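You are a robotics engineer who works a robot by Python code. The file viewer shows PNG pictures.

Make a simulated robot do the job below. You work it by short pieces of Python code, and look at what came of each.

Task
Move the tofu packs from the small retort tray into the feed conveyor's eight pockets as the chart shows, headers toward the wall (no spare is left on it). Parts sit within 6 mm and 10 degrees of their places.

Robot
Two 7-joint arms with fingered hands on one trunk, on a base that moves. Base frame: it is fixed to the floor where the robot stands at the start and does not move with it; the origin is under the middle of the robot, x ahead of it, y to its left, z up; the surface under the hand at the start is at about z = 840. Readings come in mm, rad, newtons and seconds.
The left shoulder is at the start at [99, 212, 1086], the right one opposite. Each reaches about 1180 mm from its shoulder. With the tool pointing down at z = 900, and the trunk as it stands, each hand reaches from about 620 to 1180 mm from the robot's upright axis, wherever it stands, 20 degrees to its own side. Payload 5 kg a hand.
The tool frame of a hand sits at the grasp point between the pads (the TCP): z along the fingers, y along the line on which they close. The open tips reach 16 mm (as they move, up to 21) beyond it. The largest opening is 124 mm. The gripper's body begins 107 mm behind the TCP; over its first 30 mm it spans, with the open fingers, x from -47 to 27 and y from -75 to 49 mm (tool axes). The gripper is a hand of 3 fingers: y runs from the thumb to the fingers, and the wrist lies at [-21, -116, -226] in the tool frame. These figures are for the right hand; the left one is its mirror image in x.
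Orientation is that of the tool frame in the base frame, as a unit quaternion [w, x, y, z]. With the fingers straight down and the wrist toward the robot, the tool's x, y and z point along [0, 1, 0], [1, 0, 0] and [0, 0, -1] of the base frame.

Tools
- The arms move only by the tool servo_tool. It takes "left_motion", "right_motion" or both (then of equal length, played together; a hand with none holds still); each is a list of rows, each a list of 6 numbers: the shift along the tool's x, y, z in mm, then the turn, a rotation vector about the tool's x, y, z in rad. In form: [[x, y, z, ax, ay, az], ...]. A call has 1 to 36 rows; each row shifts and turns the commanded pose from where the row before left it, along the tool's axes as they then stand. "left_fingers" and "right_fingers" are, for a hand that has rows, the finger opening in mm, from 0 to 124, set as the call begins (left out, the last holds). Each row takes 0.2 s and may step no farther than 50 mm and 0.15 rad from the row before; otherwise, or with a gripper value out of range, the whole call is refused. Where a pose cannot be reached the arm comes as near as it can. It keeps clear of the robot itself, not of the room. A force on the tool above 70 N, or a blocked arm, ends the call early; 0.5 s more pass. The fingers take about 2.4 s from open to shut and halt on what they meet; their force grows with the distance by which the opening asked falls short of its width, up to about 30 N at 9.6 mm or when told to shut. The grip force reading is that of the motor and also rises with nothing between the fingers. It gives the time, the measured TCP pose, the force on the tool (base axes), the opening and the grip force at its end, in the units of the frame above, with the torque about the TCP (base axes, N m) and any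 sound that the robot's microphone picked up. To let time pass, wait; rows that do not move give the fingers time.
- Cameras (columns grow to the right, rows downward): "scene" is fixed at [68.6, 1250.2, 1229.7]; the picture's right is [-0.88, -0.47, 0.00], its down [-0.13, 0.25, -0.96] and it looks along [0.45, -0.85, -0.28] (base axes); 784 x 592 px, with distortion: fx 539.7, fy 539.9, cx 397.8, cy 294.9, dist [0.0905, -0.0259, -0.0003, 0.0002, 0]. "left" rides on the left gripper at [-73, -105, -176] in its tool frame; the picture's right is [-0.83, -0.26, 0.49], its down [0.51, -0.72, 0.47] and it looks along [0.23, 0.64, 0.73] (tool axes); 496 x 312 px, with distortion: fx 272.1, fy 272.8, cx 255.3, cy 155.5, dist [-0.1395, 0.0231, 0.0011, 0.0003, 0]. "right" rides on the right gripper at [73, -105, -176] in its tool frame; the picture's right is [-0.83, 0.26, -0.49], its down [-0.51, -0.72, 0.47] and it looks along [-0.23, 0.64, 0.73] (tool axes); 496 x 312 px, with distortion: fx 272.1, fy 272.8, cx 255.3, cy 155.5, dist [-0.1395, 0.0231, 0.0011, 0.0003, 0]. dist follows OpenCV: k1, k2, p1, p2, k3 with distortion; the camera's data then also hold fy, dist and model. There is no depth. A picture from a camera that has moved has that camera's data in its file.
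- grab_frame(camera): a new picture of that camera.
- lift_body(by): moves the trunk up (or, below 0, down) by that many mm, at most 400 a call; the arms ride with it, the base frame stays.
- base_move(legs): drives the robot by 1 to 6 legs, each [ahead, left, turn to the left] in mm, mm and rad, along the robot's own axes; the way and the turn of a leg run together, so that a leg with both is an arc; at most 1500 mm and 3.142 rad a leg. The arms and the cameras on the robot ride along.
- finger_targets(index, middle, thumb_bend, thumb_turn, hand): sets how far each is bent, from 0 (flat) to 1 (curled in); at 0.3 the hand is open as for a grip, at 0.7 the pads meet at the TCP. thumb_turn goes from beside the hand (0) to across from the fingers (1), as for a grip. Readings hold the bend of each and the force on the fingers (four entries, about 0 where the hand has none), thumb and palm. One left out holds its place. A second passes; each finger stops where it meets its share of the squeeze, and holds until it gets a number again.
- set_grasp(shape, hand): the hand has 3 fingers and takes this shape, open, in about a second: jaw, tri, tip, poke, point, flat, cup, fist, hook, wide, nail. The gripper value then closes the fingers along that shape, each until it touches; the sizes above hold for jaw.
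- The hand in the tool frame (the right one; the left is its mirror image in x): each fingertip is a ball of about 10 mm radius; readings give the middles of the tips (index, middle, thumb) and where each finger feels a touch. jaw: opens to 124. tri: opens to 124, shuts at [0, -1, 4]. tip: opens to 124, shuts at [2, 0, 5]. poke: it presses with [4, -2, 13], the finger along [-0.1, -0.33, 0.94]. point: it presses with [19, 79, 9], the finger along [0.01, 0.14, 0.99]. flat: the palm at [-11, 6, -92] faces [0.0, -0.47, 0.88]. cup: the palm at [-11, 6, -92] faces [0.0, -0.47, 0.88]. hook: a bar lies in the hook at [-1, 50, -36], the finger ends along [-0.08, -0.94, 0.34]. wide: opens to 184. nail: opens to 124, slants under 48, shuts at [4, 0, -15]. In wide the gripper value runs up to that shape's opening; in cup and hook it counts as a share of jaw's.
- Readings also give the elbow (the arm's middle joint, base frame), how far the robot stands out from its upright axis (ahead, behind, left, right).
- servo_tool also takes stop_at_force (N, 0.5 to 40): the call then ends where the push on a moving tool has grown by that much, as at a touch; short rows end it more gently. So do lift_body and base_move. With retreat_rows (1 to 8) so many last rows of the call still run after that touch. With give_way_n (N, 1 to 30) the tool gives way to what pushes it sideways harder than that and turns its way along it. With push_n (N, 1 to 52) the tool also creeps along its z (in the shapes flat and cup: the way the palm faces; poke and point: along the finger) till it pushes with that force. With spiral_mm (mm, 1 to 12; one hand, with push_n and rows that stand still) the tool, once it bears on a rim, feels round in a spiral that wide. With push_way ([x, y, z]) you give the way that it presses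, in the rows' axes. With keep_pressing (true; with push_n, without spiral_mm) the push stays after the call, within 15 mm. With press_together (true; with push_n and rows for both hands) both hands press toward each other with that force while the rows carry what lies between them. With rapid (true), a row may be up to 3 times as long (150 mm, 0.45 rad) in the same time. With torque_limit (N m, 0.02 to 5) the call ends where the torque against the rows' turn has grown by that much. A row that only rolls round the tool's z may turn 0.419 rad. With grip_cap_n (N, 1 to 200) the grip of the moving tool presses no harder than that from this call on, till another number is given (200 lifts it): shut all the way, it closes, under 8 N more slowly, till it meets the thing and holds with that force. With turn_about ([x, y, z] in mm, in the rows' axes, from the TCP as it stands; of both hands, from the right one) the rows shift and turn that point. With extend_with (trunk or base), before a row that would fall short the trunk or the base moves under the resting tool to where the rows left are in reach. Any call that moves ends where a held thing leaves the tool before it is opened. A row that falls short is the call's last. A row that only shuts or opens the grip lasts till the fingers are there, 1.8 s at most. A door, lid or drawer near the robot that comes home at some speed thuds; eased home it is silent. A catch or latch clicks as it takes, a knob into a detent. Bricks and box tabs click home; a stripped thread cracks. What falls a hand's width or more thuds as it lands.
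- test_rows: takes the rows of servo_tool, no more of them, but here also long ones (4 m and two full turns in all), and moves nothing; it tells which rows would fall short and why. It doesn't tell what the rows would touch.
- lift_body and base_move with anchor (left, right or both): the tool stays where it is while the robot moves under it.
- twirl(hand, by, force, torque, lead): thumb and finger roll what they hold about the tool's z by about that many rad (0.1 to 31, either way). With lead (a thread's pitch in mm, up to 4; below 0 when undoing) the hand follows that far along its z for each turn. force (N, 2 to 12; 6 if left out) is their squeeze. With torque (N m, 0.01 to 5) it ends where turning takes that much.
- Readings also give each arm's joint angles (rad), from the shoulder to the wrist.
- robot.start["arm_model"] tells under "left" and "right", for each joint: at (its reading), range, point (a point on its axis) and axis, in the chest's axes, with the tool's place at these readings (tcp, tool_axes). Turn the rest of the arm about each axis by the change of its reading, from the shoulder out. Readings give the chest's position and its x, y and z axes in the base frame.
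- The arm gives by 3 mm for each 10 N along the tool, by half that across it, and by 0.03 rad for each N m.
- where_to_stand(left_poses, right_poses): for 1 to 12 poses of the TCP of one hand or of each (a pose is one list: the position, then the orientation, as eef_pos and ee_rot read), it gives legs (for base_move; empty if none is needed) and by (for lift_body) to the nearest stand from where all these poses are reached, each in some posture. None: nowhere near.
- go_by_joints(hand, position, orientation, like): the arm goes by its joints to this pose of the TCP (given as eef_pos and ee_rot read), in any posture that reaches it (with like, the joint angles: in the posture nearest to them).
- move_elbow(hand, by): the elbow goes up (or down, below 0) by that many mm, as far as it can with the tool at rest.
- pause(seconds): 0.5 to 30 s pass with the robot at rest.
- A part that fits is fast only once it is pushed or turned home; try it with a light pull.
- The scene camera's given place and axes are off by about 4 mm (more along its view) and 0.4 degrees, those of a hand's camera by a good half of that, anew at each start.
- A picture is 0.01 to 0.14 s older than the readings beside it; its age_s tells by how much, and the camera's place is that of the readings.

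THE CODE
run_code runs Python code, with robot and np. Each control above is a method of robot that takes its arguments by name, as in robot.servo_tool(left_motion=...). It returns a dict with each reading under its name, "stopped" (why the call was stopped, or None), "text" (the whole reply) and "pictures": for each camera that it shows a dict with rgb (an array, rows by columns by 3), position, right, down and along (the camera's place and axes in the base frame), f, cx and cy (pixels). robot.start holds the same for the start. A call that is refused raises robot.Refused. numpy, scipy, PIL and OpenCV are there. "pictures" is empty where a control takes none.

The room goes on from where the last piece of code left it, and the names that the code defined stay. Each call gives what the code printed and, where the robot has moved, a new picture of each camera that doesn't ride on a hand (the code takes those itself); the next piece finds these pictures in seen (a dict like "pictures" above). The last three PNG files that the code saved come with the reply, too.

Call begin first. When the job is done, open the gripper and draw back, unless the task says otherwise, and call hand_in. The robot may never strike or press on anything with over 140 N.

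Request:
begin()

```text
The code runs in /workdir/runs/start0.
clock: 0.0
left_eef_pos: [486.4, 695.0, 1143.4]
left_ee_rot: [0.0, 0.707, 0.707, -0.001]
left_wrist_force: [0.4, 0.0, -1.0]
left_torque: [-0.01, 0.03, -0.01]
left_grip_width: 123.3
left_gripper_force: 0.0
left_shape: jaw
left_bend: [0.3, 0.3, 0.3, 0.97]
left_finger forces: [0.1, 0.0, 0.1, 0.2, 0.0, 0.0]
left_fingertips: [[-9.1, 70.5, 3.6], [16.1, 71.0, 4.1], [-0.4, -71.4, 1.6]]
left_joint angles: [0.565, 1.349, 1.014, 1.77, 1.457, -1.885, 0.01]
left_elbow: [112.3, 684.7, 1010.2]
right_eef_pos: [684.9, 106.0, 1105.9]
right_ee_rot: [-0.001, 0.707, 0.707, 0.001]
right_wrist_force: [0.5, -1.2, -0.2]
right_torque: [-0.01, 0.0, -0.03]
right_grip_width: 123.8
right_gripper_force: 0.0
right_shape: jaw
right_bend: [0.3, 0.3, 0.3, 0.97]
right_finger forces: [0.1, 0.0, 0.1, 0.0, 0.1, 0.0]
right_fingertips: [[9.4, 71.0, 4.2], [-15.6, 71.6, 4.5], [0.6, -71.8, 1.9]]
right_joint angles: [2.227, 0.253, -1.052, 1.861, 1.037, -2.011, 1.325]
right_elbow: [568.1, -301.8, 1115.8]
trunk travel left (down, up): [-275.0, 288.0]
robot x, y, heading: [2.1, 2.0, 0.001]
stands out: [781.0, 297.0, 791.0, 383.0]
chest position: [82.3, 0.2, 1097.6]
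chest axes: [[0.8074, 0.0, -0.59], [0.0, 1.0, 0.0], [0.59, 0.0, 0.8074]]
at 0 s; pictures: scene
```

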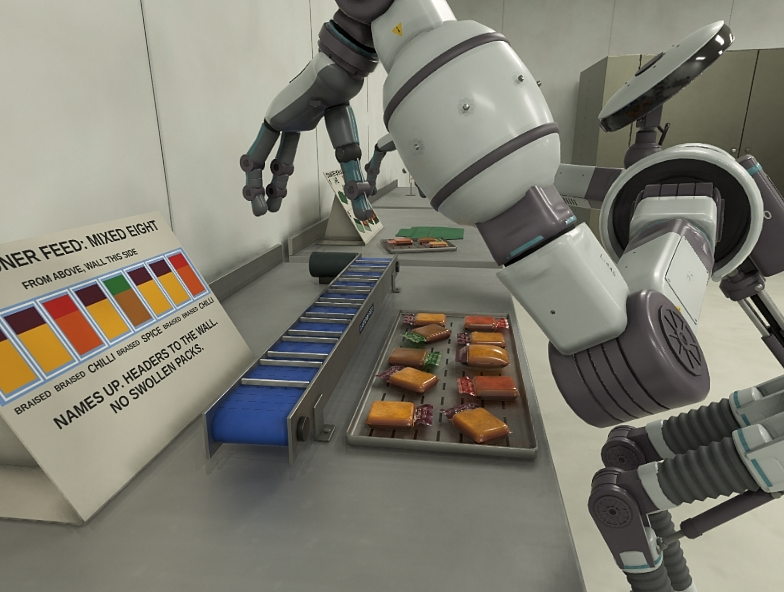

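```python
from PIL import Image
import cv2, json
print(robot.start.keys())
print(robot.start['arm_model'])
def save(p,name,scale=1):
    im=Image.fromarray(np.asarray(p['rgb']).astype('uint8'))
    if scale!=1: im=im.resize((int(im.width*scale),int(im.height*scale)),Image.LANCZOS)
    im.save(name)
for c in ['left','right']:
    r=robot.grab_frame(camera=c)
    p=r['pictures'][c]
    print({k:v for k,v in p.items() if k!='rgb'})
    save(p,c+'.png',2)
p=robot.start['pictures']['scene']
print({k:v for k,v in p.items() if k!='rgb'})
im=Image.fromarray(p['rgb']).crop((180,230,560,490)).resize((1520,1040),Image.LANCZOS); im.save('s.png')
```

```text
dict_keys(['stopped', 'text', 'clock', 'left_eef_pos', 'left_ee_rot', 'left_wrist_force', 'left_torque', 'left_grip_width', 'left_gripper_force', 'left_shape', 'left_bend', 'left_finger forces', 'left_fingertips', 'left_joint angles', 'left_elbow', 'right_eef_pos', 'right_ee_rot', 'right_wrist_force', 'right_torque', 'right_grip_width', 'right_gripper_force', 'right_shape', 'right_bend', 'right_finger forces', 'right_fingertips', 'right_joint angles', 'right_elbow', 'trunk travel left (down, up)', 'robot x, y, heading', 'stands out', 'chest position', 'chest axes', 'pictures', 'arm_model'])
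{'left': {'at': [0.56566, 1.34896, 1.01334, 1.76924, 1.45718, -1.88513, 0.00977], 'range': [[-1.15192, 2.96706], [-0.40143, 2.56563], [-2.56563, 2.56563], [0.03491, 2.51327], [-2.86234, 2.86234], [-2.00713, 2.00713], [-3.00197, 3.00197]], 'point': [[20.0, 128.0, 0.0], [20.0, 211.7, 0.0], [36.9, 351.7, -26.7], [76.5, 685.1, -53.6], [77.8, 719.5, 88.1], [71.7, 716.7, 388.3], [124.3, 716.7, 372.4]], 'axis': [[0.0, -1.0, 0.0], [0.8443, 0.0, 0.5359], [-0.1179, -0.9755, 0.1858], [0.993, -0.1164, 0.0191], [0.0204, 0.0093, -0.9997], [-0.0028, -1.0, -0.0094], [-0.9571, 0.0, 0.2898]], 'slides': [False, False, False, False, False, False, False], 'tcp': [298.2, 695.3, 274.5], 'tool_axes': [[0.0, 1.0, -0.0001], [0.8074, 0.0, 0.59], [0.59, 0.0, -0.8074]]}, 'right': {'at': [2.22721, 0.25377, -1.05331, 1.86104, 1.03707, -2.0101, 1.32488], 'range': [[-1.15192, 2.96706], [-0.40143, 2.56563], [-2.56563, 2.56563], [0.03491, 2.51327], [-2.86234, 2.86234], [-2.00713, 2.00713], [-3.00197, 3.00197]], 'point': [[20.0, -127.9, 0.0], [20.0, -211.7, 0.0], [130.1, -247.8, 84.8], [382.2, -301.6, 301.5], [358.8, -177.6, 374.4], [255.7, 86.1, 474.7], [308.4, 86.1, 458.8]], 'axis': [[0.0, -1.0, 0.0], [0.6103, 0.0, -0.7922], [0.7668, -0.251, 0.5907], [-0.6287, -0.4789, 0.6126], [-0.3432, 0.8779, 0.3341], [0.2809, -0.2435, 0.9283], [0.9571, 0.0, -0.2896]], 'slides': [False, False, False, False, False, False, False], 'tcp': [482.3, 107.4, 361.0], 'tool_axes': [[0.0001, 1.0, 0.0001], [0.8073, -0.0001, 0.5901], [0.5901, 0.0001, -0.8073]]}}
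{'position': array([ 380.7,  622.8, 1318.7]), 'right': array([-0.2626, -0.8305, -0.4913]), 'down': array([-0.7216,  0.507 , -0.4714]), 'along': array([ 0.6406,  0.2307, -0.7324]), 'f': 272.1, 'cx': 255.3, 'cy': 155.5, 'fy': 272.8, 'dist': array([-0.1395,  0.0231,  0.0011,  0.0003,  0.    ]), 'model': 'radial', 'age_s': 0.04}
{'position': array([ 580.4,  180.7, 1279.8]), 'right': array([ 0.2616, -0.8305,  0.4917]), 'down': array([-0.7217, -0.5066, -0.4718]), 'along': array([ 0.6409, -0.2315, -0.7319]), 'f': 272.1, 'cx': 255.3, 'cy': 155.5, 'fy': 272.8, 'dist': array([-0.1395,  0.0231,  0.0011,  0.0003,  0.    ]), 'model': 'radial', 'age_s': 0.037}
{'position': array([  68.6, 1250.2, 1229.7]), 'right': array([-0.8829, -0.4696,  0.    ]), 'down': array([-0.1315,  0.2471, -0.96  ]), 'along': array([ 0.4508, -0.8476, -0.2799]), 'f': 539.7, 'cx': 397.8, 'cy': 294.9, 'fy': 539.9, 'dist': array([ 0.0905, -0.0259, -0.0003,  0.0002,  0.    ]), 'model': 'radial', 'age_s': 0.049}
at 0 s; pictures: left.png, right.png, s.png
```

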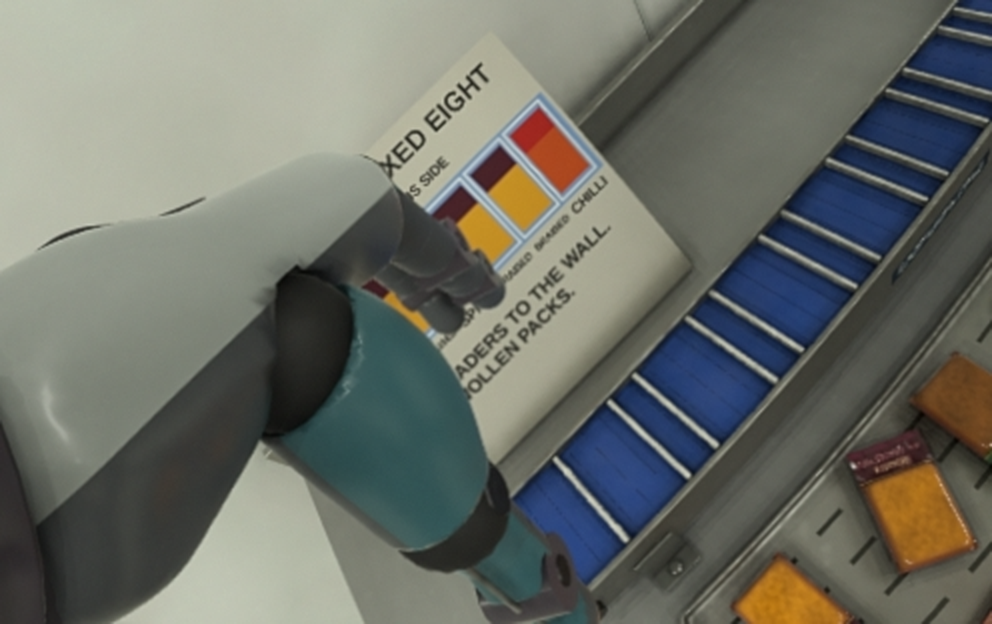

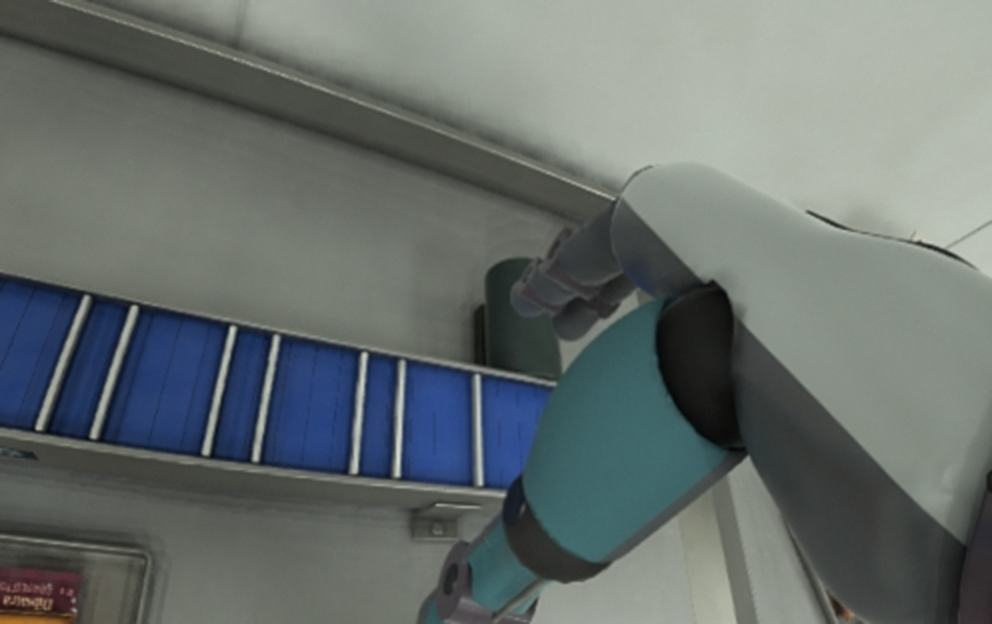

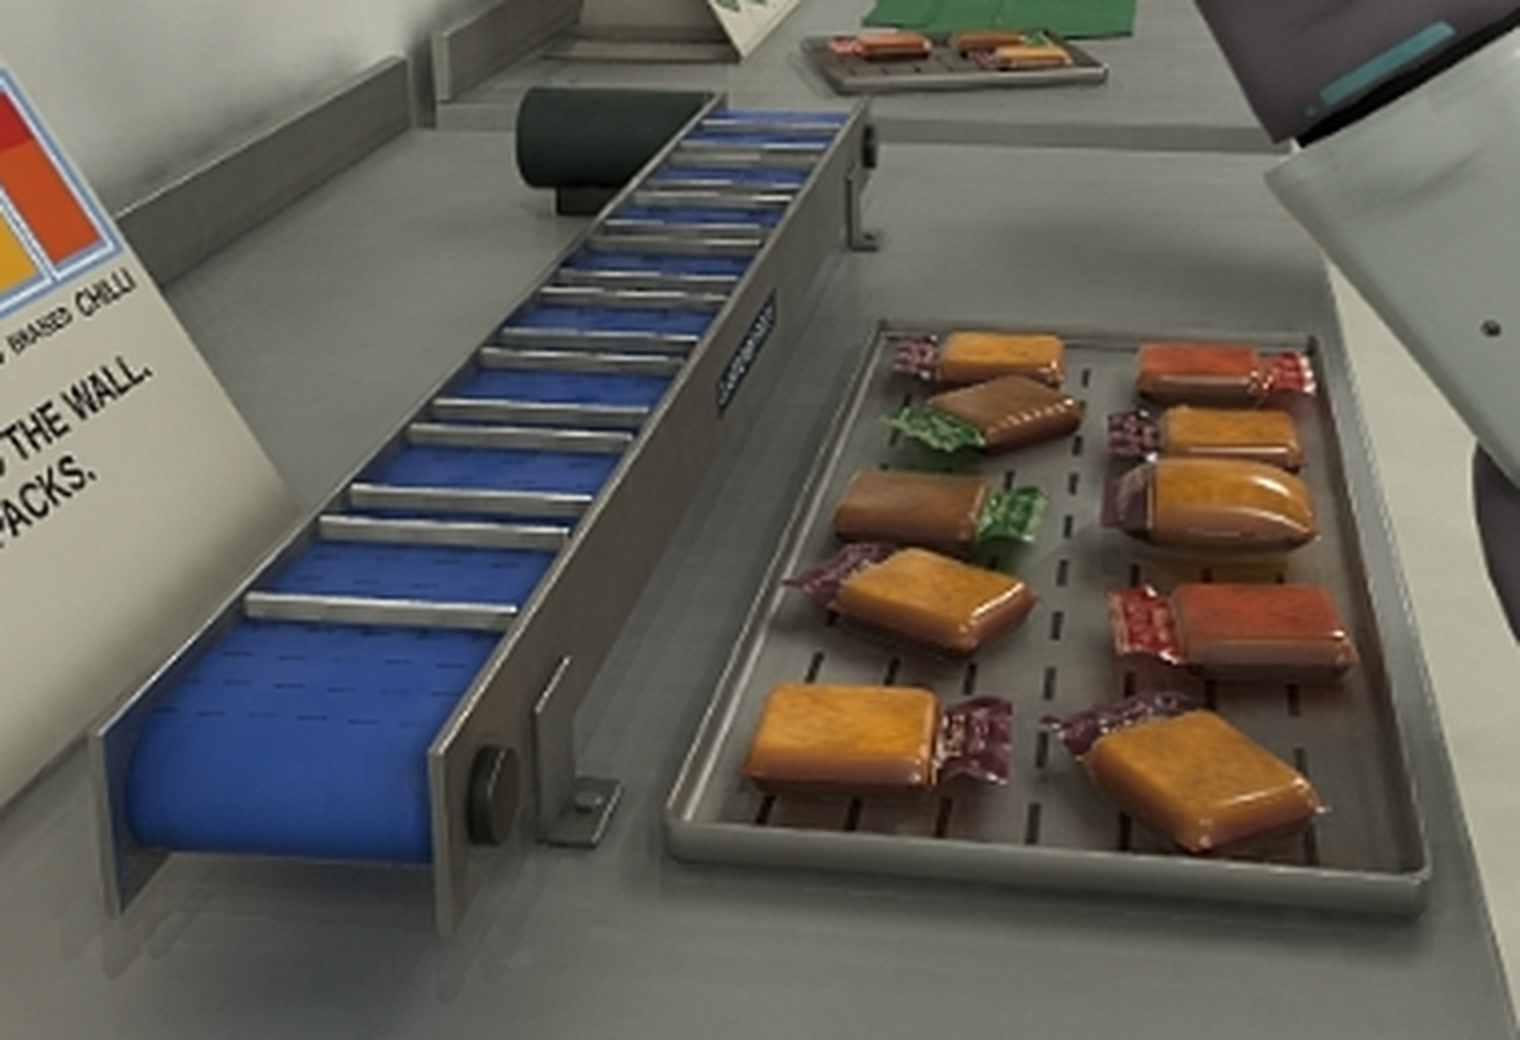

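```python
from scipy.spatial.transform import Rotation as Rot
def camRK(p):
    R=np.array([p['right'],p['down'],p['along']],float)
    u,s,vt=np.linalg.svd(R); R=u@vt
    K=np.array([[p['f'],0,p['cx']],[0,p.get('fy',p['f']),p['cy']],[0,0,1.]])
    return R,K,np.array(p['dist'],float),np.array(p['position'],float)
def proj(p,P):
    R,K,d,c=camRK(p); P=np.asarray(P,float); sh=P.shape[:-1]
    X=(P.reshape(-1,3)-c)@R.T
    x=X[:,0]/X[:,2]; y=X[:,1]/X[:,2]; r2=x*x+y*y
    k=1+d[0]*r2+d[1]*r2*r2
    xd=x*k+2*d[2]*x*y+d[3]*(r2+2*x*x); yd=y*k+d[2]*(r2+2*y*y)+2*d[3]*x*y
    uv=np.stack([K[0,0]*xd+K[0,2],K[1,1]*yd+K[1,2]],-1)
    uv[(X[:,2]<=0)|(r2>2.5)]=-1e4
    return uv.reshape(sh+(2,))
def ray(p,uv):
    R,K,d,c=camRK(p)
    n=cv2.undistortPointsIter(np.array(uv,float).reshape(-1,1,2),K,d,None,None,(3,100,1e-9)).reshape(-1,2)
    v=np.c_[n,np.ones(len(n))]@R
    return c,v/np.linalg.norm(v,axis=1,keepdims=True)
def onz(p,uv,z):
    c,v=ray(p,uv); return c+v*((z-c[2])/v[:,2:3])
def tri(obs):
    A=np.zeros((3,3));b=np.zeros(3);L=[]
    for p,uv in obs:
        c,v=ray(p,uv);v=v[0];M=np.eye(3)-np.outer(v,v);A+=M;b+=M@c;L.append((M,c))
    X=np.linalg.solve(A,b); return X,[round(float(np.linalg.norm(M@(X-c))),1) for M,c in L]
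def topview(p,z,xr,yr,s=2,grid=50):
    # image: up = +x, right = -y
    xs=np.arange(xr[1],xr[0],-1/s); ys=np.arange(yr[1],yr[0],-1/s)
    X,Y=np.meshgrid(xs,ys,indexing='ij')
    uv=proj(p,np.stack([X,Y,np.full_like(X,z)],-1)).astype('float32')
    im=cv2.remap(np.ascontiguousarray(p['rgb']),uv[...,0],uv[...,1],cv2.INTER_CUBIC)
    if grid:
        for x in range(int(np.ceil(xr[0]/grid)*grid),int(xr[1])+1,grid):
            r=int(round((xr[1]-x)*s)); cv2.line(im,(0,r),(12,r),(255,255,0),1); cv2.putText(im,str(x),(14,r+4),0,0.45,(255,255,0),1)
            for y in range(int(np.ceil(yr[0]/grid)*grid),int(yr[1])+1,grid):
                cv2.drawMarker(im,(int(round((yr[1]-y)*s)),r),(0,255,255),cv2.MARKER_CROSS,7,1)
        for y in range(int(np.ceil(yr[0]/grid)*grid),int(yr[1])+1,grid):
            c=int(round((yr[1]-y)*s)); cv2.putText(im,str(y),(c-14,14),0,0.45,(255,255,0),1)
    return im
def sv(im,name): Image.fromarray(im).save(name)
S0=robot.start['pictures']['scene']
L0=robot.grab_frame(camera='left')['pictures']['left']
R0=robot.grab_frame(camera='right')['pictures']['right']
sv(topview(S0,860,(300,950),(-150,800),1.3),'a.png')
sv(np.vstack([topview(L0,900,(400,900),(-150,800),1.1),topview(R0,900,(400,900),(-150,800),1.1)]),'b.png')
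Image.fromarray(S0['rgb']).crop((0,200,270,540)).resize((1080,1360),Image.LANCZOS).save('c.png')
```

```text
at 0 s; pictures: a.png, b.png, c.png
```

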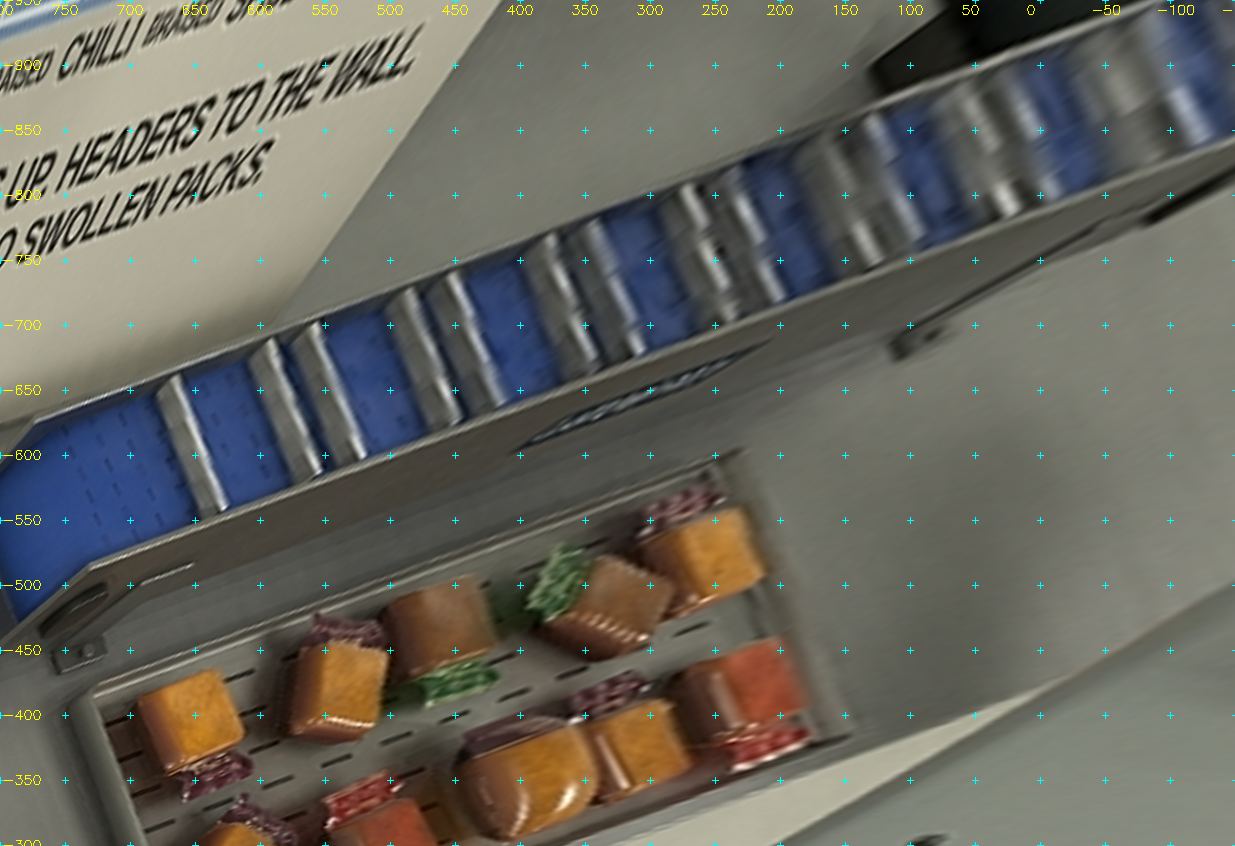

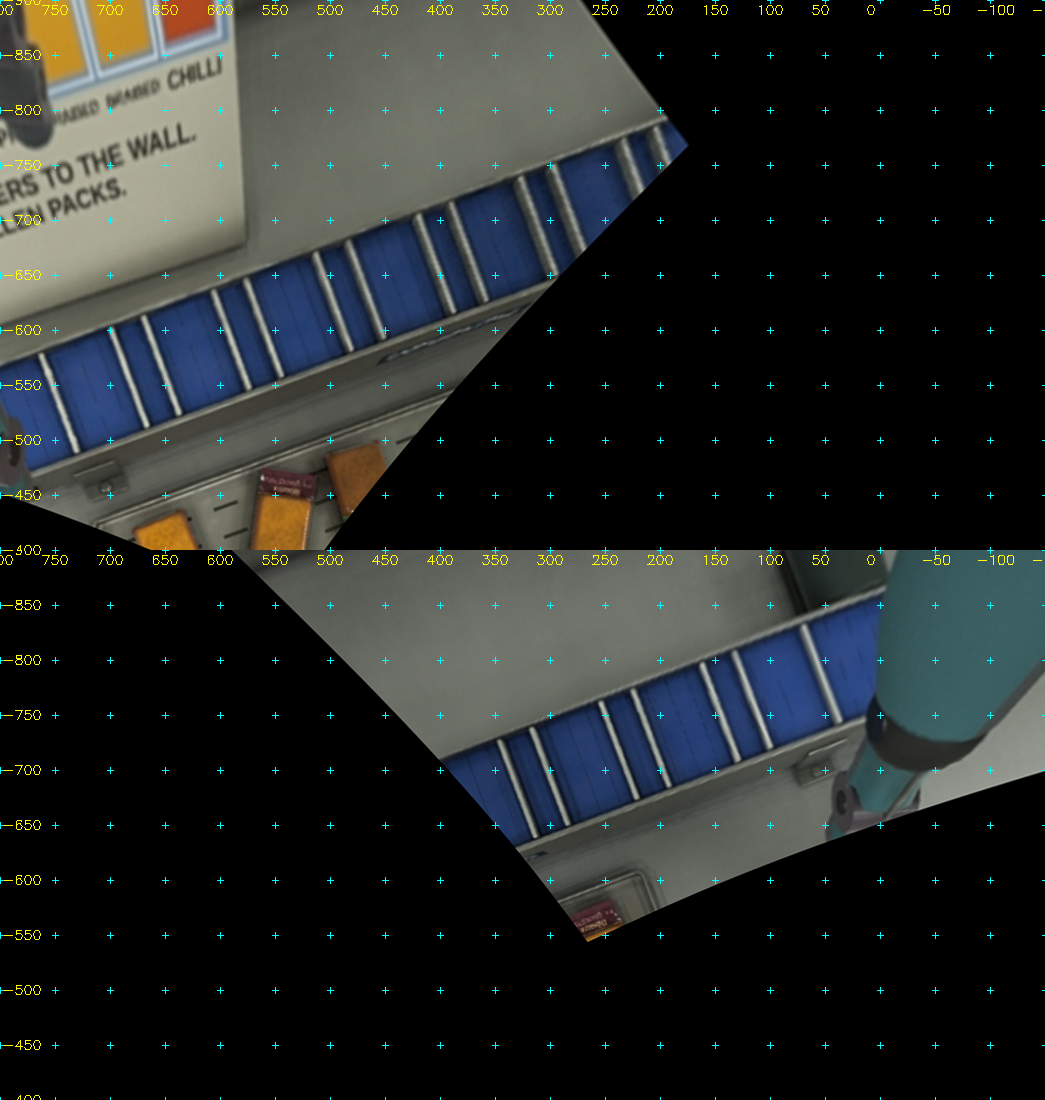

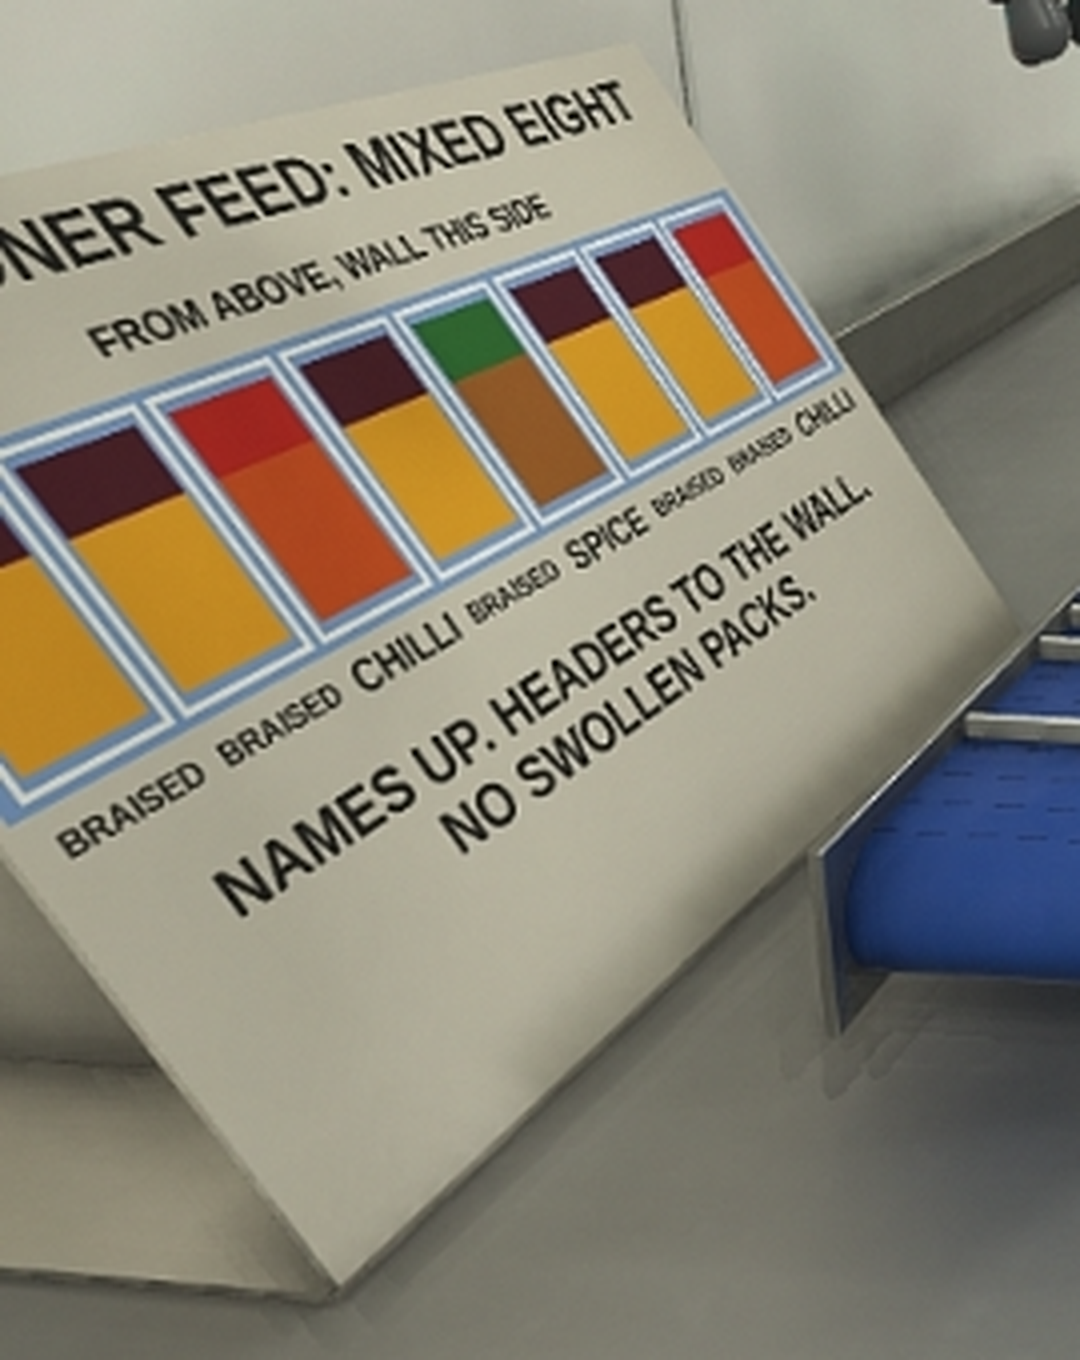

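```python
from scipy.optimize import least_squares
AM=robot.start['arm_model']
ST=dict(robot.start)
def q2R(q): return Rot.from_quat([q[1],q[2],q[3],q[0]]).as_matrix()
def R2q(R):
    q=Rot.from_matrix(R).as_quat(); return [float(q[3]),float(q[0]),float(q[1]),float(q[2])]
def fk(h,q):
    m=AM[h]; R=np.eye(3); t=np.zeros(3); pts=[]
    for i in range(7):
        a=np.array(m['axis'][i]);a=a/np.linalg.norm(a);p=np.array(m['point'][i])
        pts.append(R@p+t)
        Ri=Rot.from_rotvec(a*(q[i]-m['at'][i])).as_matrix()
        t=R@(p-Ri@p)+t; R=R@Ri
    return R@np.array(m['tcp'])+t, R@np.array(m['tool_axes']).T, np.array(pts)
def chest(st=None):
    st=st or ST
    return np.array(st['chest position']),np.array(st['chest axes']).T
c,C=chest()
for h in ['left','right']:
    p,R,pts=fk(h,ST[h+'_joint angles'])
    print(c+C@p,ST[h+'_eef_pos']);print(np.round(C@R,2));print(np.round(pts@C.T+c))
TH=np.radians(20)
U=np.array([np.cos(TH),np.sin(TH),0]);V=np.array([-np.sin(TH),np.cos(TH),0]);Z=np.array([0,0,1.])
def W(u,v,z): return u*U+v*V+z*Z
def T(P): P=np.asarray(P); return np.stack([P@U,P@V,P@Z],-1)
def Rdown(yaw): # yaw deg of tool y from U
    a=TH+np.radians(yaw); y=np.array([np.cos(a),np.sin(a),0]); z=-Z; return np.c_[np.cross(y,z),y,z]
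print(Rdown(-20))
for h in ['left','right']:
  for yaw in [-135,-90,0,90,135]:
    poses=[list(W(u,v,z))+R2q(Rdown(yaw)) for u,v,z in [(470,300,865),(590,300,865),(760,300,910),(760,300,1000)]]
    r=robot.where_to_stand(**{h+'_poses':poses}); print(h,yaw,r['text'])
```

```text
[ 484.98310323  695.33779436 1143.36621839] [486.4, 695.0, 1143.4]
[[-0.  1.  0.]
 [ 1.  0.  0.]
 [ 0.  0. -1.]]
[[  98.  128. 1086.]
 [  98.  212. 1086.]
 [  96.  352. 1054.]
 [ 112.  685. 1009.]
 [ 197.  720. 1123.]
 [ 369.  717. 1369.]
 [ 402.  717. 1325.]]
[ 684.43319119  107.82688894 1104.95096328] [684.9, 106.0, 1105.9]
[[ 0.  1.  0.]
 [ 1.  0.  0.]
 [ 0.  0. -1.]]
[[  98. -128. 1086.]
 [  98. -212. 1086.]
 [ 237. -247. 1089.]
 [ 569. -301. 1115.]
 [ 593. -177. 1188.]
 [ 569.   86. 1330.]
 [ 602.   86. 1287.]]
[[ 0.  1. -0.]
 [ 1.  0. -0.]
 [ 0.  0. -1.]]
left -135 legs: []
by: 0.0
left -90 legs: []
by: 0.0
left 0 legs: [[0.0, -150.0, 0.0]]
by: 0.0
left 90 legs: [[-75.0, 0.0, 0.0]]
by: 0.0
left 135 legs: []
by: 0.0
right -135 legs: [[75.0, 300.0, 0.0]]
by: 0.0
right -90 legs: [[75.0, 225.0, 0.0]]
by: 0.0
right 0 legs: [[0.0, 75.0, 0.0]]
by: 0.0
right 90 legs: [[75.0, 150.0, 0.0]]
by: 0.0
right 135 legs: [[75.0, 300.0, 0.0]]
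by: 0.0
at 0 s; pictures: scene
```

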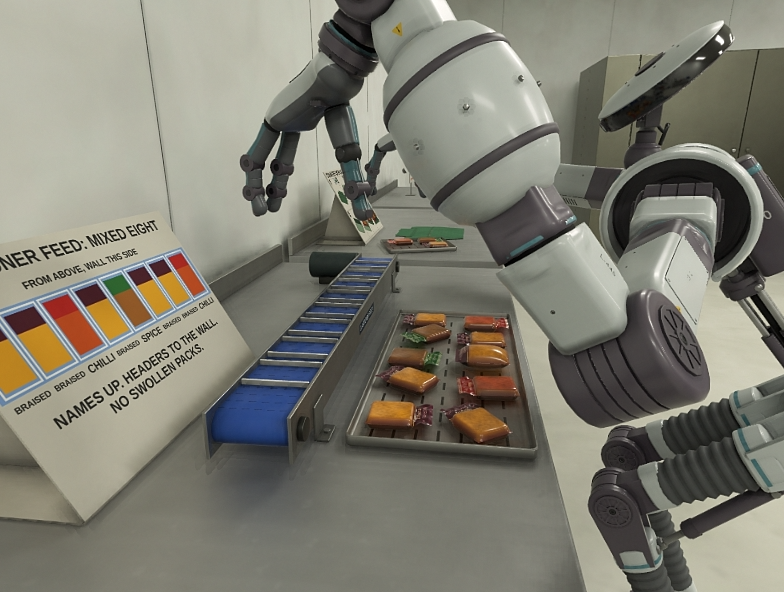

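```python
def upd(r):
    global ST
    for k,v in r.items():
        if k not in('pictures',): ST[k]=v
    return r
r=upd(robot.lift_body(by=200)); print(r['text'])
r=upd(robot.base_move(legs=[[-200,70,0],[0,0,0.349]])); print(r['text'])
```

```text
clock: 3.1
left_eef_pos: [486.5, 694.3, 1342.0]
left_ee_rot: [-0.002, 0.707, 0.707, -0.001]
left_wrist_force: [0.0, -0.4, -0.2]
left_torque: [-0.02, 0.01, 0.02]
left_grip_width: 123.3
left_gripper_force: 0.0
left_shape: jaw
left_bend: [0.3, 0.3, 0.3, 0.97]
left_finger forces: [0.0, 0.0, 0.1, 0.0, 0.0, 0.0]
left_fingertips: [[-9.1, 70.5, 3.6], [16.1, 71.0, 4.1], [-0.4, -71.4, 1.6]]
left_joint angles: [0.66, 1.36, 0.681, 1.712, 1.41, -1.873, 0.009]
left_elbow: [106.2, 685.4, 1213.4]
right_eef_pos: [686.3, 108.0, 1304.4]
right_ee_rot: [-0.001, 0.707, 0.707, -0.002]
right_wrist_force: [-0.2, -0.4, 0.6]
right_torque: [0.0, 0.02, 0.04]
right_grip_width: 123.8
right_gripper_force: 0.1
right_shape: jaw
right_bend: [0.3, 0.3, 0.3, 0.97]
right_finger forces: [0.0, 0.1, 0.0, 0.1, 0.0, 0.1]
right_fingertips: [[9.4, 71.0, 4.2], [-15.6, 71.6, 4.5], [0.6, -71.8, 1.9]]
right_joint angles: [1.958, 0.218, -0.998, 1.765, 0.948, -2.009, 1.21]
right_elbow: [535.6, -284.9, 1294.0]
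trunk travel left (down, up): [-475.0, 88.0]
robot x, y, heading: [2.2, 2.0, 0.001]
stands out: [782.0, 260.0, 791.0, 366.0]
chest position: [43.6, 0.1, 1288.9]
chest axes: [[0.9185, -0.0002, -0.3953], [0.0001, 1.0, -0.0003], [0.3953, 0.0002, 0.9185]]
clock: 6.4
left_eef_pos: [15.8, 890.2, 1344.4]
left_ee_rot: [0.001, 0.574, 0.819, -0.001]
left_wrist_force: [0.1, 0.4, 0.8]
left_torque: [0.02, 0.0, -0.02]
left_grip_width: 123.4
left_gripper_force: 0.1
left_shape: jaw
left_bend: [0.3, 0.3, 0.3, 0.97]
left_finger forces: [0.0, 0.0, 0.0, 0.0, 0.0, 0.0]
left_fingertips: [[-9.1, 70.5, 3.6], [15.5, 71.8, 4.5], [-0.4, -71.4, 1.6]]
left_joint angles: [0.66, 1.361, 0.681, 1.71, 1.41, -1.873, 0.007]
left_elbow: [-335.3, 752.0, 1215.2]
right_eef_pos: [404.8, 406.2, 1304.2]
right_ee_rot: [0.0, 0.573, 0.82, 0.0]
right_wrist_force: [0.1, 0.3, 0.2]
right_torque: [0.0, -0.05, 0.01]
right_grip_width: 123.8
right_gripper_force: 0.1
right_shape: jaw
right_bend: [0.3, 0.3, 0.3, 0.97]
right_finger forces: [0.0, 0.0, 0.0, 0.1, 0.0, 0.0]
right_fingertips: [[9.4, 71.0, 4.2], [-15.6, 71.6, 4.5], [0.6, -71.8, 1.9]]
right_joint angles: [1.958, 0.218, -0.998, 1.766, 0.948, -2.011, 1.211]
right_elbow: [397.1, -15.8, 1293.9]
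trunk travel left (down, up): [-473.0, 91.0]
robot x, y, heading: [-205.1, 70.9, 0.346]
stands out: [781.0, 260.0, 791.0, 366.0]
chest position: [-162.8, 85.1, 1289.3]
chest axes: [[0.8638, 0.3136, -0.3943], [-0.3413, 0.9399, -0.0003], [0.3705, 0.1349, 0.919]]
at 6 s; pictures: scene
```

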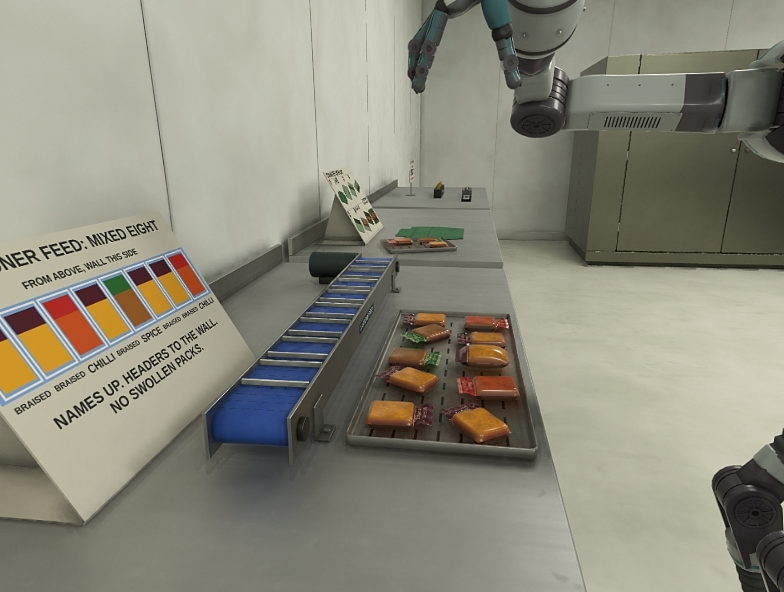

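```python
def ik(h,P,R,q0,w=0.02,st=None):
    c,C=chest(st); Pc=C.T@(np.asarray(P)-c); Rc=C.T@R
    rg=np.array(AM[h]['range']); q0=np.clip(np.array(q0,float),rg[:,0]+1e-3,rg[:,1]-1e-3)
    def f(q):
        p,Rr,_=fk(h,q)
        return np.r_[(p-Pc)/100,Rot.from_matrix(Rr@Rc.T).as_rotvec()*3,w*(q-q0)]
    s=least_squares(f,q0,bounds=(rg[:,0],rg[:,1]),max_nfev=40)
    p,Rr,pts=fk(h,s.x)
    return s.x,np.linalg.norm(p-Pc),np.linalg.norm(Rot.from_matrix(Rr@Rc.T).as_rotvec()),pts@C.T+c
np.set_printoptions(precision=2,suppress=True,linewidth=160)
for h,pos in [('right',(530,200,865)),('right',(760,-100,910)),('right',(760,300,910))]:
    print(h,pos)
    q00,_,_,_=ik(h,W(*pos),Rdown(0),[1.0,0.3,-0.5,1.3,0.3,-1.3,0.3])
    for sg in (1,-1):
        q=q00
        for yaw in range(0,sg*211,sg*30):
            q,e,er,pts=ik(h,W(*pos),Rdown(yaw),q)
            print(yaw,q,round(e),round(er,2),T(pts[3]).round(),T(pts[5]).round())
```

```text
right (530, 200, 865)
0 [ 0.91  0.11 -0.69  1.86 -0.01 -1.68  0.69] 0 0.0 [ 149. -104.  876.] [ 414.  179. 1091.]
30 [ 0.95  0.22 -0.67  1.85  0.38 -1.49  0.27] 0 0.0 [ 162. -158.  892.] [ 440.  124. 1091.]
60 [ 1.01  0.26 -0.65  1.74  0.79 -1.42 -0.25] 0 0.0 [ 185. -180.  914.] [ 490.   89. 1091.]
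90 [ 1.11  0.24 -0.66  1.57  1.11 -1.53 -0.78] 0 0.0 [ 220. -169.  941.] [ 551.   84. 1091.]
120 [ 1.22  0.18 -0.71  1.36  1.3  -1.74 -1.25] 0 0.0 [ 259. -140.  976.] [ 606.  110. 1091.]
150 [ 1.34  0.11 -0.82  1.17  1.37 -1.96 -1.71] 0 0.0 [ 293. -103. 1016.] [ 641.  161. 1091.]
180 [ 1.54  0.11 -1.21  1.06  1.57 -2.01 -2.15] 0 0.0 [ 334.  -94. 1091.] [ 646.  221. 1091.]
210 [ 1.71  0.07 -1.56  1.07  1.66 -2.01 -2.61] 0 0.0 [ 358.  -75. 1157.] [ 620.  276. 1091.]
0 [ 0.91  0.11 -0.69  1.86 -0.01 -1.68  0.69] 0 0.0 [ 149. -104.  876.] [ 414.  179. 1091.]
-30 [ 0.91 -0.03 -0.69  1.76 -0.32 -1.91  1.05] 0 0.0 [149. -40. 877.] [ 419.  240. 1091.]
-60 [ 0.84 -0.32 -0.48  1.59 -0.79 -2.01  1.22] 0 0.0 [114.  89. 888.] [ 454.  290. 1091.]
-90 [ 0.83 -0.4  -0.35  1.49 -0.93 -2.01  1.59] 34 0.16 [106. 122. 899.] [ 482.  290. 1061.]
-120 [ 0.86 -0.4  -0.26  1.38 -0.81 -2.01  2.1 ] 81 0.35 [119. 119. 905.] [ 517.  267. 1029.]
-150 [ 1.77 -0.38 -2.57  0.15  2.44 -2.01  3.  ] 72 0.14 [ 316.  120. 1162.] [ 706.  299. 1053.]
-180 [ 1.72 -0.29 -2.57  0.03  2.64 -2.01  3.  ] 93 0.47 [ 324.   81. 1136.] [ 741.  198. 1043.]
-210 [ 1.69 -0.17 -2.54  0.03  2.86 -2.01  3.  ] 121 0.86 [ 335.   24. 1120.] [ 760.   87. 1013.]
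right (760, -100, 910)
0 [ 1.2   0.35 -0.39  1.34  0.38 -1.37  0.28] 0 0.0 [ 241. -226.  985.] [ 644. -121. 1136.]
30 [ 1.24  0.37 -0.36  1.22  0.75 -1.32 -0.32] 0 0.0 [ 251. -239. 1005.] [ 670. -176. 1136.]
60 [ 1.36  0.34 -0.34  0.96  1.02 -1.46 -0.93] 0 0.0 [ 286. -224. 1048.] [ 720. -211. 1136.]
90 [ 1.59  0.25 -0.38  0.5   1.09 -1.65 -1.56] 0 0.0 [ 339. -181. 1136.] [ 781. -216. 1136.]
120 [ 1.76  0.17 -0.67  0.16  1.22 -1.78 -2.12] 22 0.06 [ 365. -134. 1209.] [ 800. -186. 1144.]
150 [ 1.79  0.12 -0.93  0.16  1.26 -1.92 -2.58] 40 0.11 [ 368. -107. 1214.] [ 806. -136. 1152.]
180 [ 1.83  0.11 -1.5   0.24  1.55 -1.97 -3.  ] 42 0.12 [ 369.  -95. 1214.] [ 807.  -76. 1153.]
210 [ 1.89  0.3  -1.73  0.81  1.57 -1.89 -3.  ] 61 0.23 [ 359. -184. 1234.] [ 756.   -5. 1151.]
0 [ 1.2   0.35 -0.39  1.34  0.38 -1.37  0.28] 0 0.0 [ 241. -226.  985.] [ 644. -121. 1136.]
-30 [ 1.21  0.25 -0.4   1.33  0.03 -1.55  0.76] 0 0.0 [ 252. -183.  981.] [ 649.  -60. 1136.]
-60 [ 1.28  0.15 -0.4   1.18 -0.22 -1.76  1.19] 0 0.0 [ 279. -132. 1001.] [ 684.  -10. 1136.]
-90 [ 1.4   0.04 -0.35  0.89 -0.35 -1.94  1.6 ] 0 0.0 [ 315.  -81. 1051.] [ 739.   16. 1136.]
-120 [ 1.68 -0.06 -0.24  0.29 -0.33 -1.94  2.12] 0 0.0 [ 361.  -38. 1175.] [ 799.   11. 1136.]
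-150 [ 1.76 -0.08  0.3   0.16 -0.64 -1.99  2.58] 26 0.07 [ 368.  -49. 1210.] [ 806.  -25. 1146.]
-180 [ 1.82 -0.1   1.44  0.21 -1.49 -1.97  3.  ] 42 0.12 [ 369.  -66. 1213.] [ 808.  -79. 1153.]
-210 [ 1.89 -0.27  1.72  0.75 -1.57 -1.89  3.  ] 66 0.25 [ 363.   18. 1235.] [ 764. -152. 1158.]
right (760, 300, 910)
0 [ 1.42 -0.11 -0.79  1.    0.19 -1.34  0.73] 0 0.0 [ 309.    1. 1053.] [ 644.  279. 1136.]
30 [ 1.43 -0.05 -0.75  0.99  0.53 -1.18  0.15] 0 0.0 [ 315.  -28. 1055.] [ 670.  224. 1136.]
60 [ 1.5  -0.09 -0.65  0.77  0.87 -1.19 -0.57] 0 0.0 [ 328.  -12. 1088.] [ 720.  189. 1136.]
90 [ 1.75 -0.24 -0.62  0.16  1.18 -1.28 -1.36] 8 0.02 [ 349.   57. 1206.] [ 769.  181. 1137.]
120 [ 1.76 -0.25 -0.68  0.16  1.24 -1.5  -1.79] 42 0.12 [ 348.   62. 1211.] [ 768.  190. 1146.]
150 [ 1.78 -0.27 -0.8   0.16  1.23 -1.69 -2.21] 70 0.2 [ 344.   78. 1218.] [ 760.  220. 1158.]
180 [ 1.79 -0.32 -0.94  0.16  1.14 -1.84 -2.67] 86 0.24 [ 336.  102. 1222.] [ 744.  267. 1167.]
210 [ 1.85 -0.3  -1.63  0.32  1.57 -1.85 -3.  ] 88 0.25 [ 338.   98. 1222.] [ 716.  322. 1167.]
0 [ 1.42 -0.11 -0.79  1.    0.19 -1.34  0.73] 0 0.0 [ 309.    1. 1053.] [ 644.  279. 1136.]
-30 [ 1.48 -0.23 -0.79  0.81 -0.02 -1.54  1.21] 0 0.0 [ 310.   59. 1084.] [ 649.  340. 1136.]
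-60 [ 1.76 -0.4  -1.37  0.26  0.61 -1.55  1.75] 4 0.01 [ 313.  143. 1198.] [ 678.  386. 1136.]
-90 [ 1.8  -0.4  -1.56  0.24  0.93 -1.72  2.2 ] 38 0.11 [ 315.  144. 1209.] [ 684.  380. 1145.]
-120 [ 1.82 -0.4  -1.56  0.18  1.16 -1.83  2.63] 67 0.19 [ 316.  144. 1216.] [ 699.  357. 1157.]
-150 [ 1.75 -0.4  -0.38  0.17  0.23 -1.94  3.  ] 85 0.24 [ 326.  123. 1218.] [ 725.  308. 1167.]
-180 [ 2.   -0.4   2.57  0.38 -2.29 -1.68  3.  ] 98 0.43 [ 343.   93. 1260.] [ 763.  191. 1157.]
-210 [ 2.09 -0.4   2.57  0.77 -1.86 -1.5   3.  ] 112 0.62 [ 343.   93. 1304.] [ 743.   85. 1114.]
at 6 s; pictures: none, as the robot has not moved
```

```python
def pose(h): return np.array(ST[h+'_eef_pos'],float),q2R(ST[h+'_ee_rot'])
def mkrows(P0,R0,wps,step=40,rstep=0.13):
    rows=[];P,R=P0,R0
    for wp in wps:
        P1,R1=wp[0],wp[1]; st=wp[2] if len(wp)>2 else step
        w=Rot.from_matrix(R.T@R1).as_rotvec(); d=P1-P
        n=max(1,int(np.ceil(max(np.linalg.norm(d)/st,np.linalg.norm(w)/rstep))))
        dR=Rot.from_rotvec(w/n).as_matrix()
        for i in range(n):
            rows.append([float(x) for x in np.r_[R.T@(d/n),w/n]]); R=R@dR
        P,R=P1,R1
    return rows
def yawof(R): y=R[:,1]; return np.degrees(np.arctan2(y@V,y@U))
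def brief(h='right'):
    P,R=pose(h)
    print(h,'uvz',T(P).round(1),'yaw %.1f'%yawof(R),'z',T(R[:,2]).round(3),'F',ST[h+'_wrist_force'],'w',ST[h+'_grip_width'],'gf',ST[h+'_gripper_force'],'elb',T(ST[h+'_elbow']).round(),'q',np.round(ST[h+'_joint angles'],2),'stop',ST.get('stopped'))
def move(h,wps,step=40,rstep=0.13,fingers=None,test=True,quiet=False,pad=0,**kw):
    P0,R0=pose(h); rows=mkrows(P0,R0,wps,step,rstep)+[[0.]*6]*pad
    for i in range(0,len(rows),36):
        ch=rows[i:i+36]
        a={h+'_motion':ch}
        if fingers is not None and i==0: a[h+'_fingers']=fingers
        r=upd(robot.servo_tool(**a,**kw))
        if r['stopped']: print('STOPPED',r['stopped']); break
    P,R=pose(h); e=np.linalg.norm(P-wps[-1][0]); er=np.linalg.norm(Rot.from_matrix(R.T@wps[-1][1]).as_rotvec())
    if not quiet or e>4 or er>0.03: brief(h); print('  err %.1f mm %.3f rad'%(e,er))
    return r
def trial(h,wps):
    P0,R0=pose(h); rows=mkrows(P0,R0,wps,150,0.5)
    return robot.test_rows(**{h+'_motion':rows})['text']
def grab(c='right'): return robot.grab_frame(camera=c)['pictures'][c]
brief('right');brief('left')
print(trial('right',[(W(520,120,1020),Rdown(0))]))
r=move('right',[(W(520,120,1020),Rdown(0))])
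print(r['text'], r['pictures'].keys())
A1=grab(); save(A1,'a.png',2.5)
```

```text
right uvz [ 519.3  243.3 1304.2] yaw 0.1 z [ 0.  0. -1.] F [0.1, 0.3, 0.2] w 123.8 gf 0.1 elb [ 368. -151. 1294.] q [ 1.96  0.22 -1.    1.77  0.95 -2.01  1.21] stop None
left uvz [ 319.3  831.1 1344.4] yaw -0.0 z [-0. -0. -1.] F [0.1, 0.4, 0.8] w 123.4 gf 0.1 elb [ -58.  821. 1215.] q [ 0.66  1.36  0.68  1.71  1.41 -1.87  0.01] stop None
every row is in reach
right fingertips at the last pose, as now bent (base frame): [[511.0, 322.0, 1017.0], [521.0, 299.0, 1016.0], [380.0, 265.0, 1019.0]]
right uvz [ 520.8  119.  1022.4] yaw 0.1 z [ 0.  0. -1.] F [0.1, 0.6, -0.2] w 123.8 gf 0.0 elb [ 294. -328. 1196.] q [ 1.74  0.63 -1.38  2.05  0.79 -1.57  1.35] stop None
  err 2.7 mm 0.002 rad
clock: 8.6
left_eef_pos: [16.1, 890.1, 1344.4]
left_ee_rot: [0.001, 0.574, 0.819, -0.001]
left_wrist_force: [0.2, 0.2, 0.5]
left_torque: [-0.01, 0.0, 0.02]
left_grip_width: 123.4
left_gripper_force: 0.2
left_shape: jaw
left_bend: [0.3, 0.3, 0.3, 0.97]
left_finger forces: [0.0, 0.0, 0.0, 0.1, 0.0, 0.1]
left_fingertips: [[-9.1, 70.5, 3.6], [15.5, 71.8, 4.5], [-0.4, -71.4, 1.6]]
left_joint angles: [0.66, 1.361, 0.681, 1.71, 1.41, -1.873, 0.007]
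left_elbow: [-335.3, 752.0, 1215.2]
right_eef_pos: [448.7, 290.0, 1022.4]
right_ee_rot: [0.0, 0.573, 0.82, 0.0]
right_wrist_force: [0.1, 0.6, -0.2]
right_torque: [0.02, 0.0, 0.0]
right_grip_width: 123.8
right_gripper_force: 0.0
right_shape: jaw
right_bend: [0.3, 0.3, 0.3, 0.97]
right_finger forces: [0.1, 0.0, 0.0, 0.0, 0.0, 0.1]
right_fingertips: [[9.4, 71.0, 4.2], [-15.6, 71.6, 4.5], [0.6, -71.8, 1.9]]
right_joint angles: [1.745, 0.627, -1.382, 2.049, 0.794, -1.571, 1.353]
right_elbow: [388.4, -207.5, 1195.9]
right joints allow a turn about the tool's z of: [1.745, -4.189]
trunk travel left (down, up): [-473.0, 91.0]
robot x, y, heading: [-205.0, 70.8, 0.346]
stands out: [782.0, 260.0, 791.0, 544.0]
chest position: [-162.7, 85.0, 1289.7]
chest axes: [[0.8641, 0.3136, -0.3937], [-0.3413, 0.94, -0.0004], [0.3699, 0.1346, 0.9193]] dict_keys([])
at 9 s; pictures: scene, a.png
```

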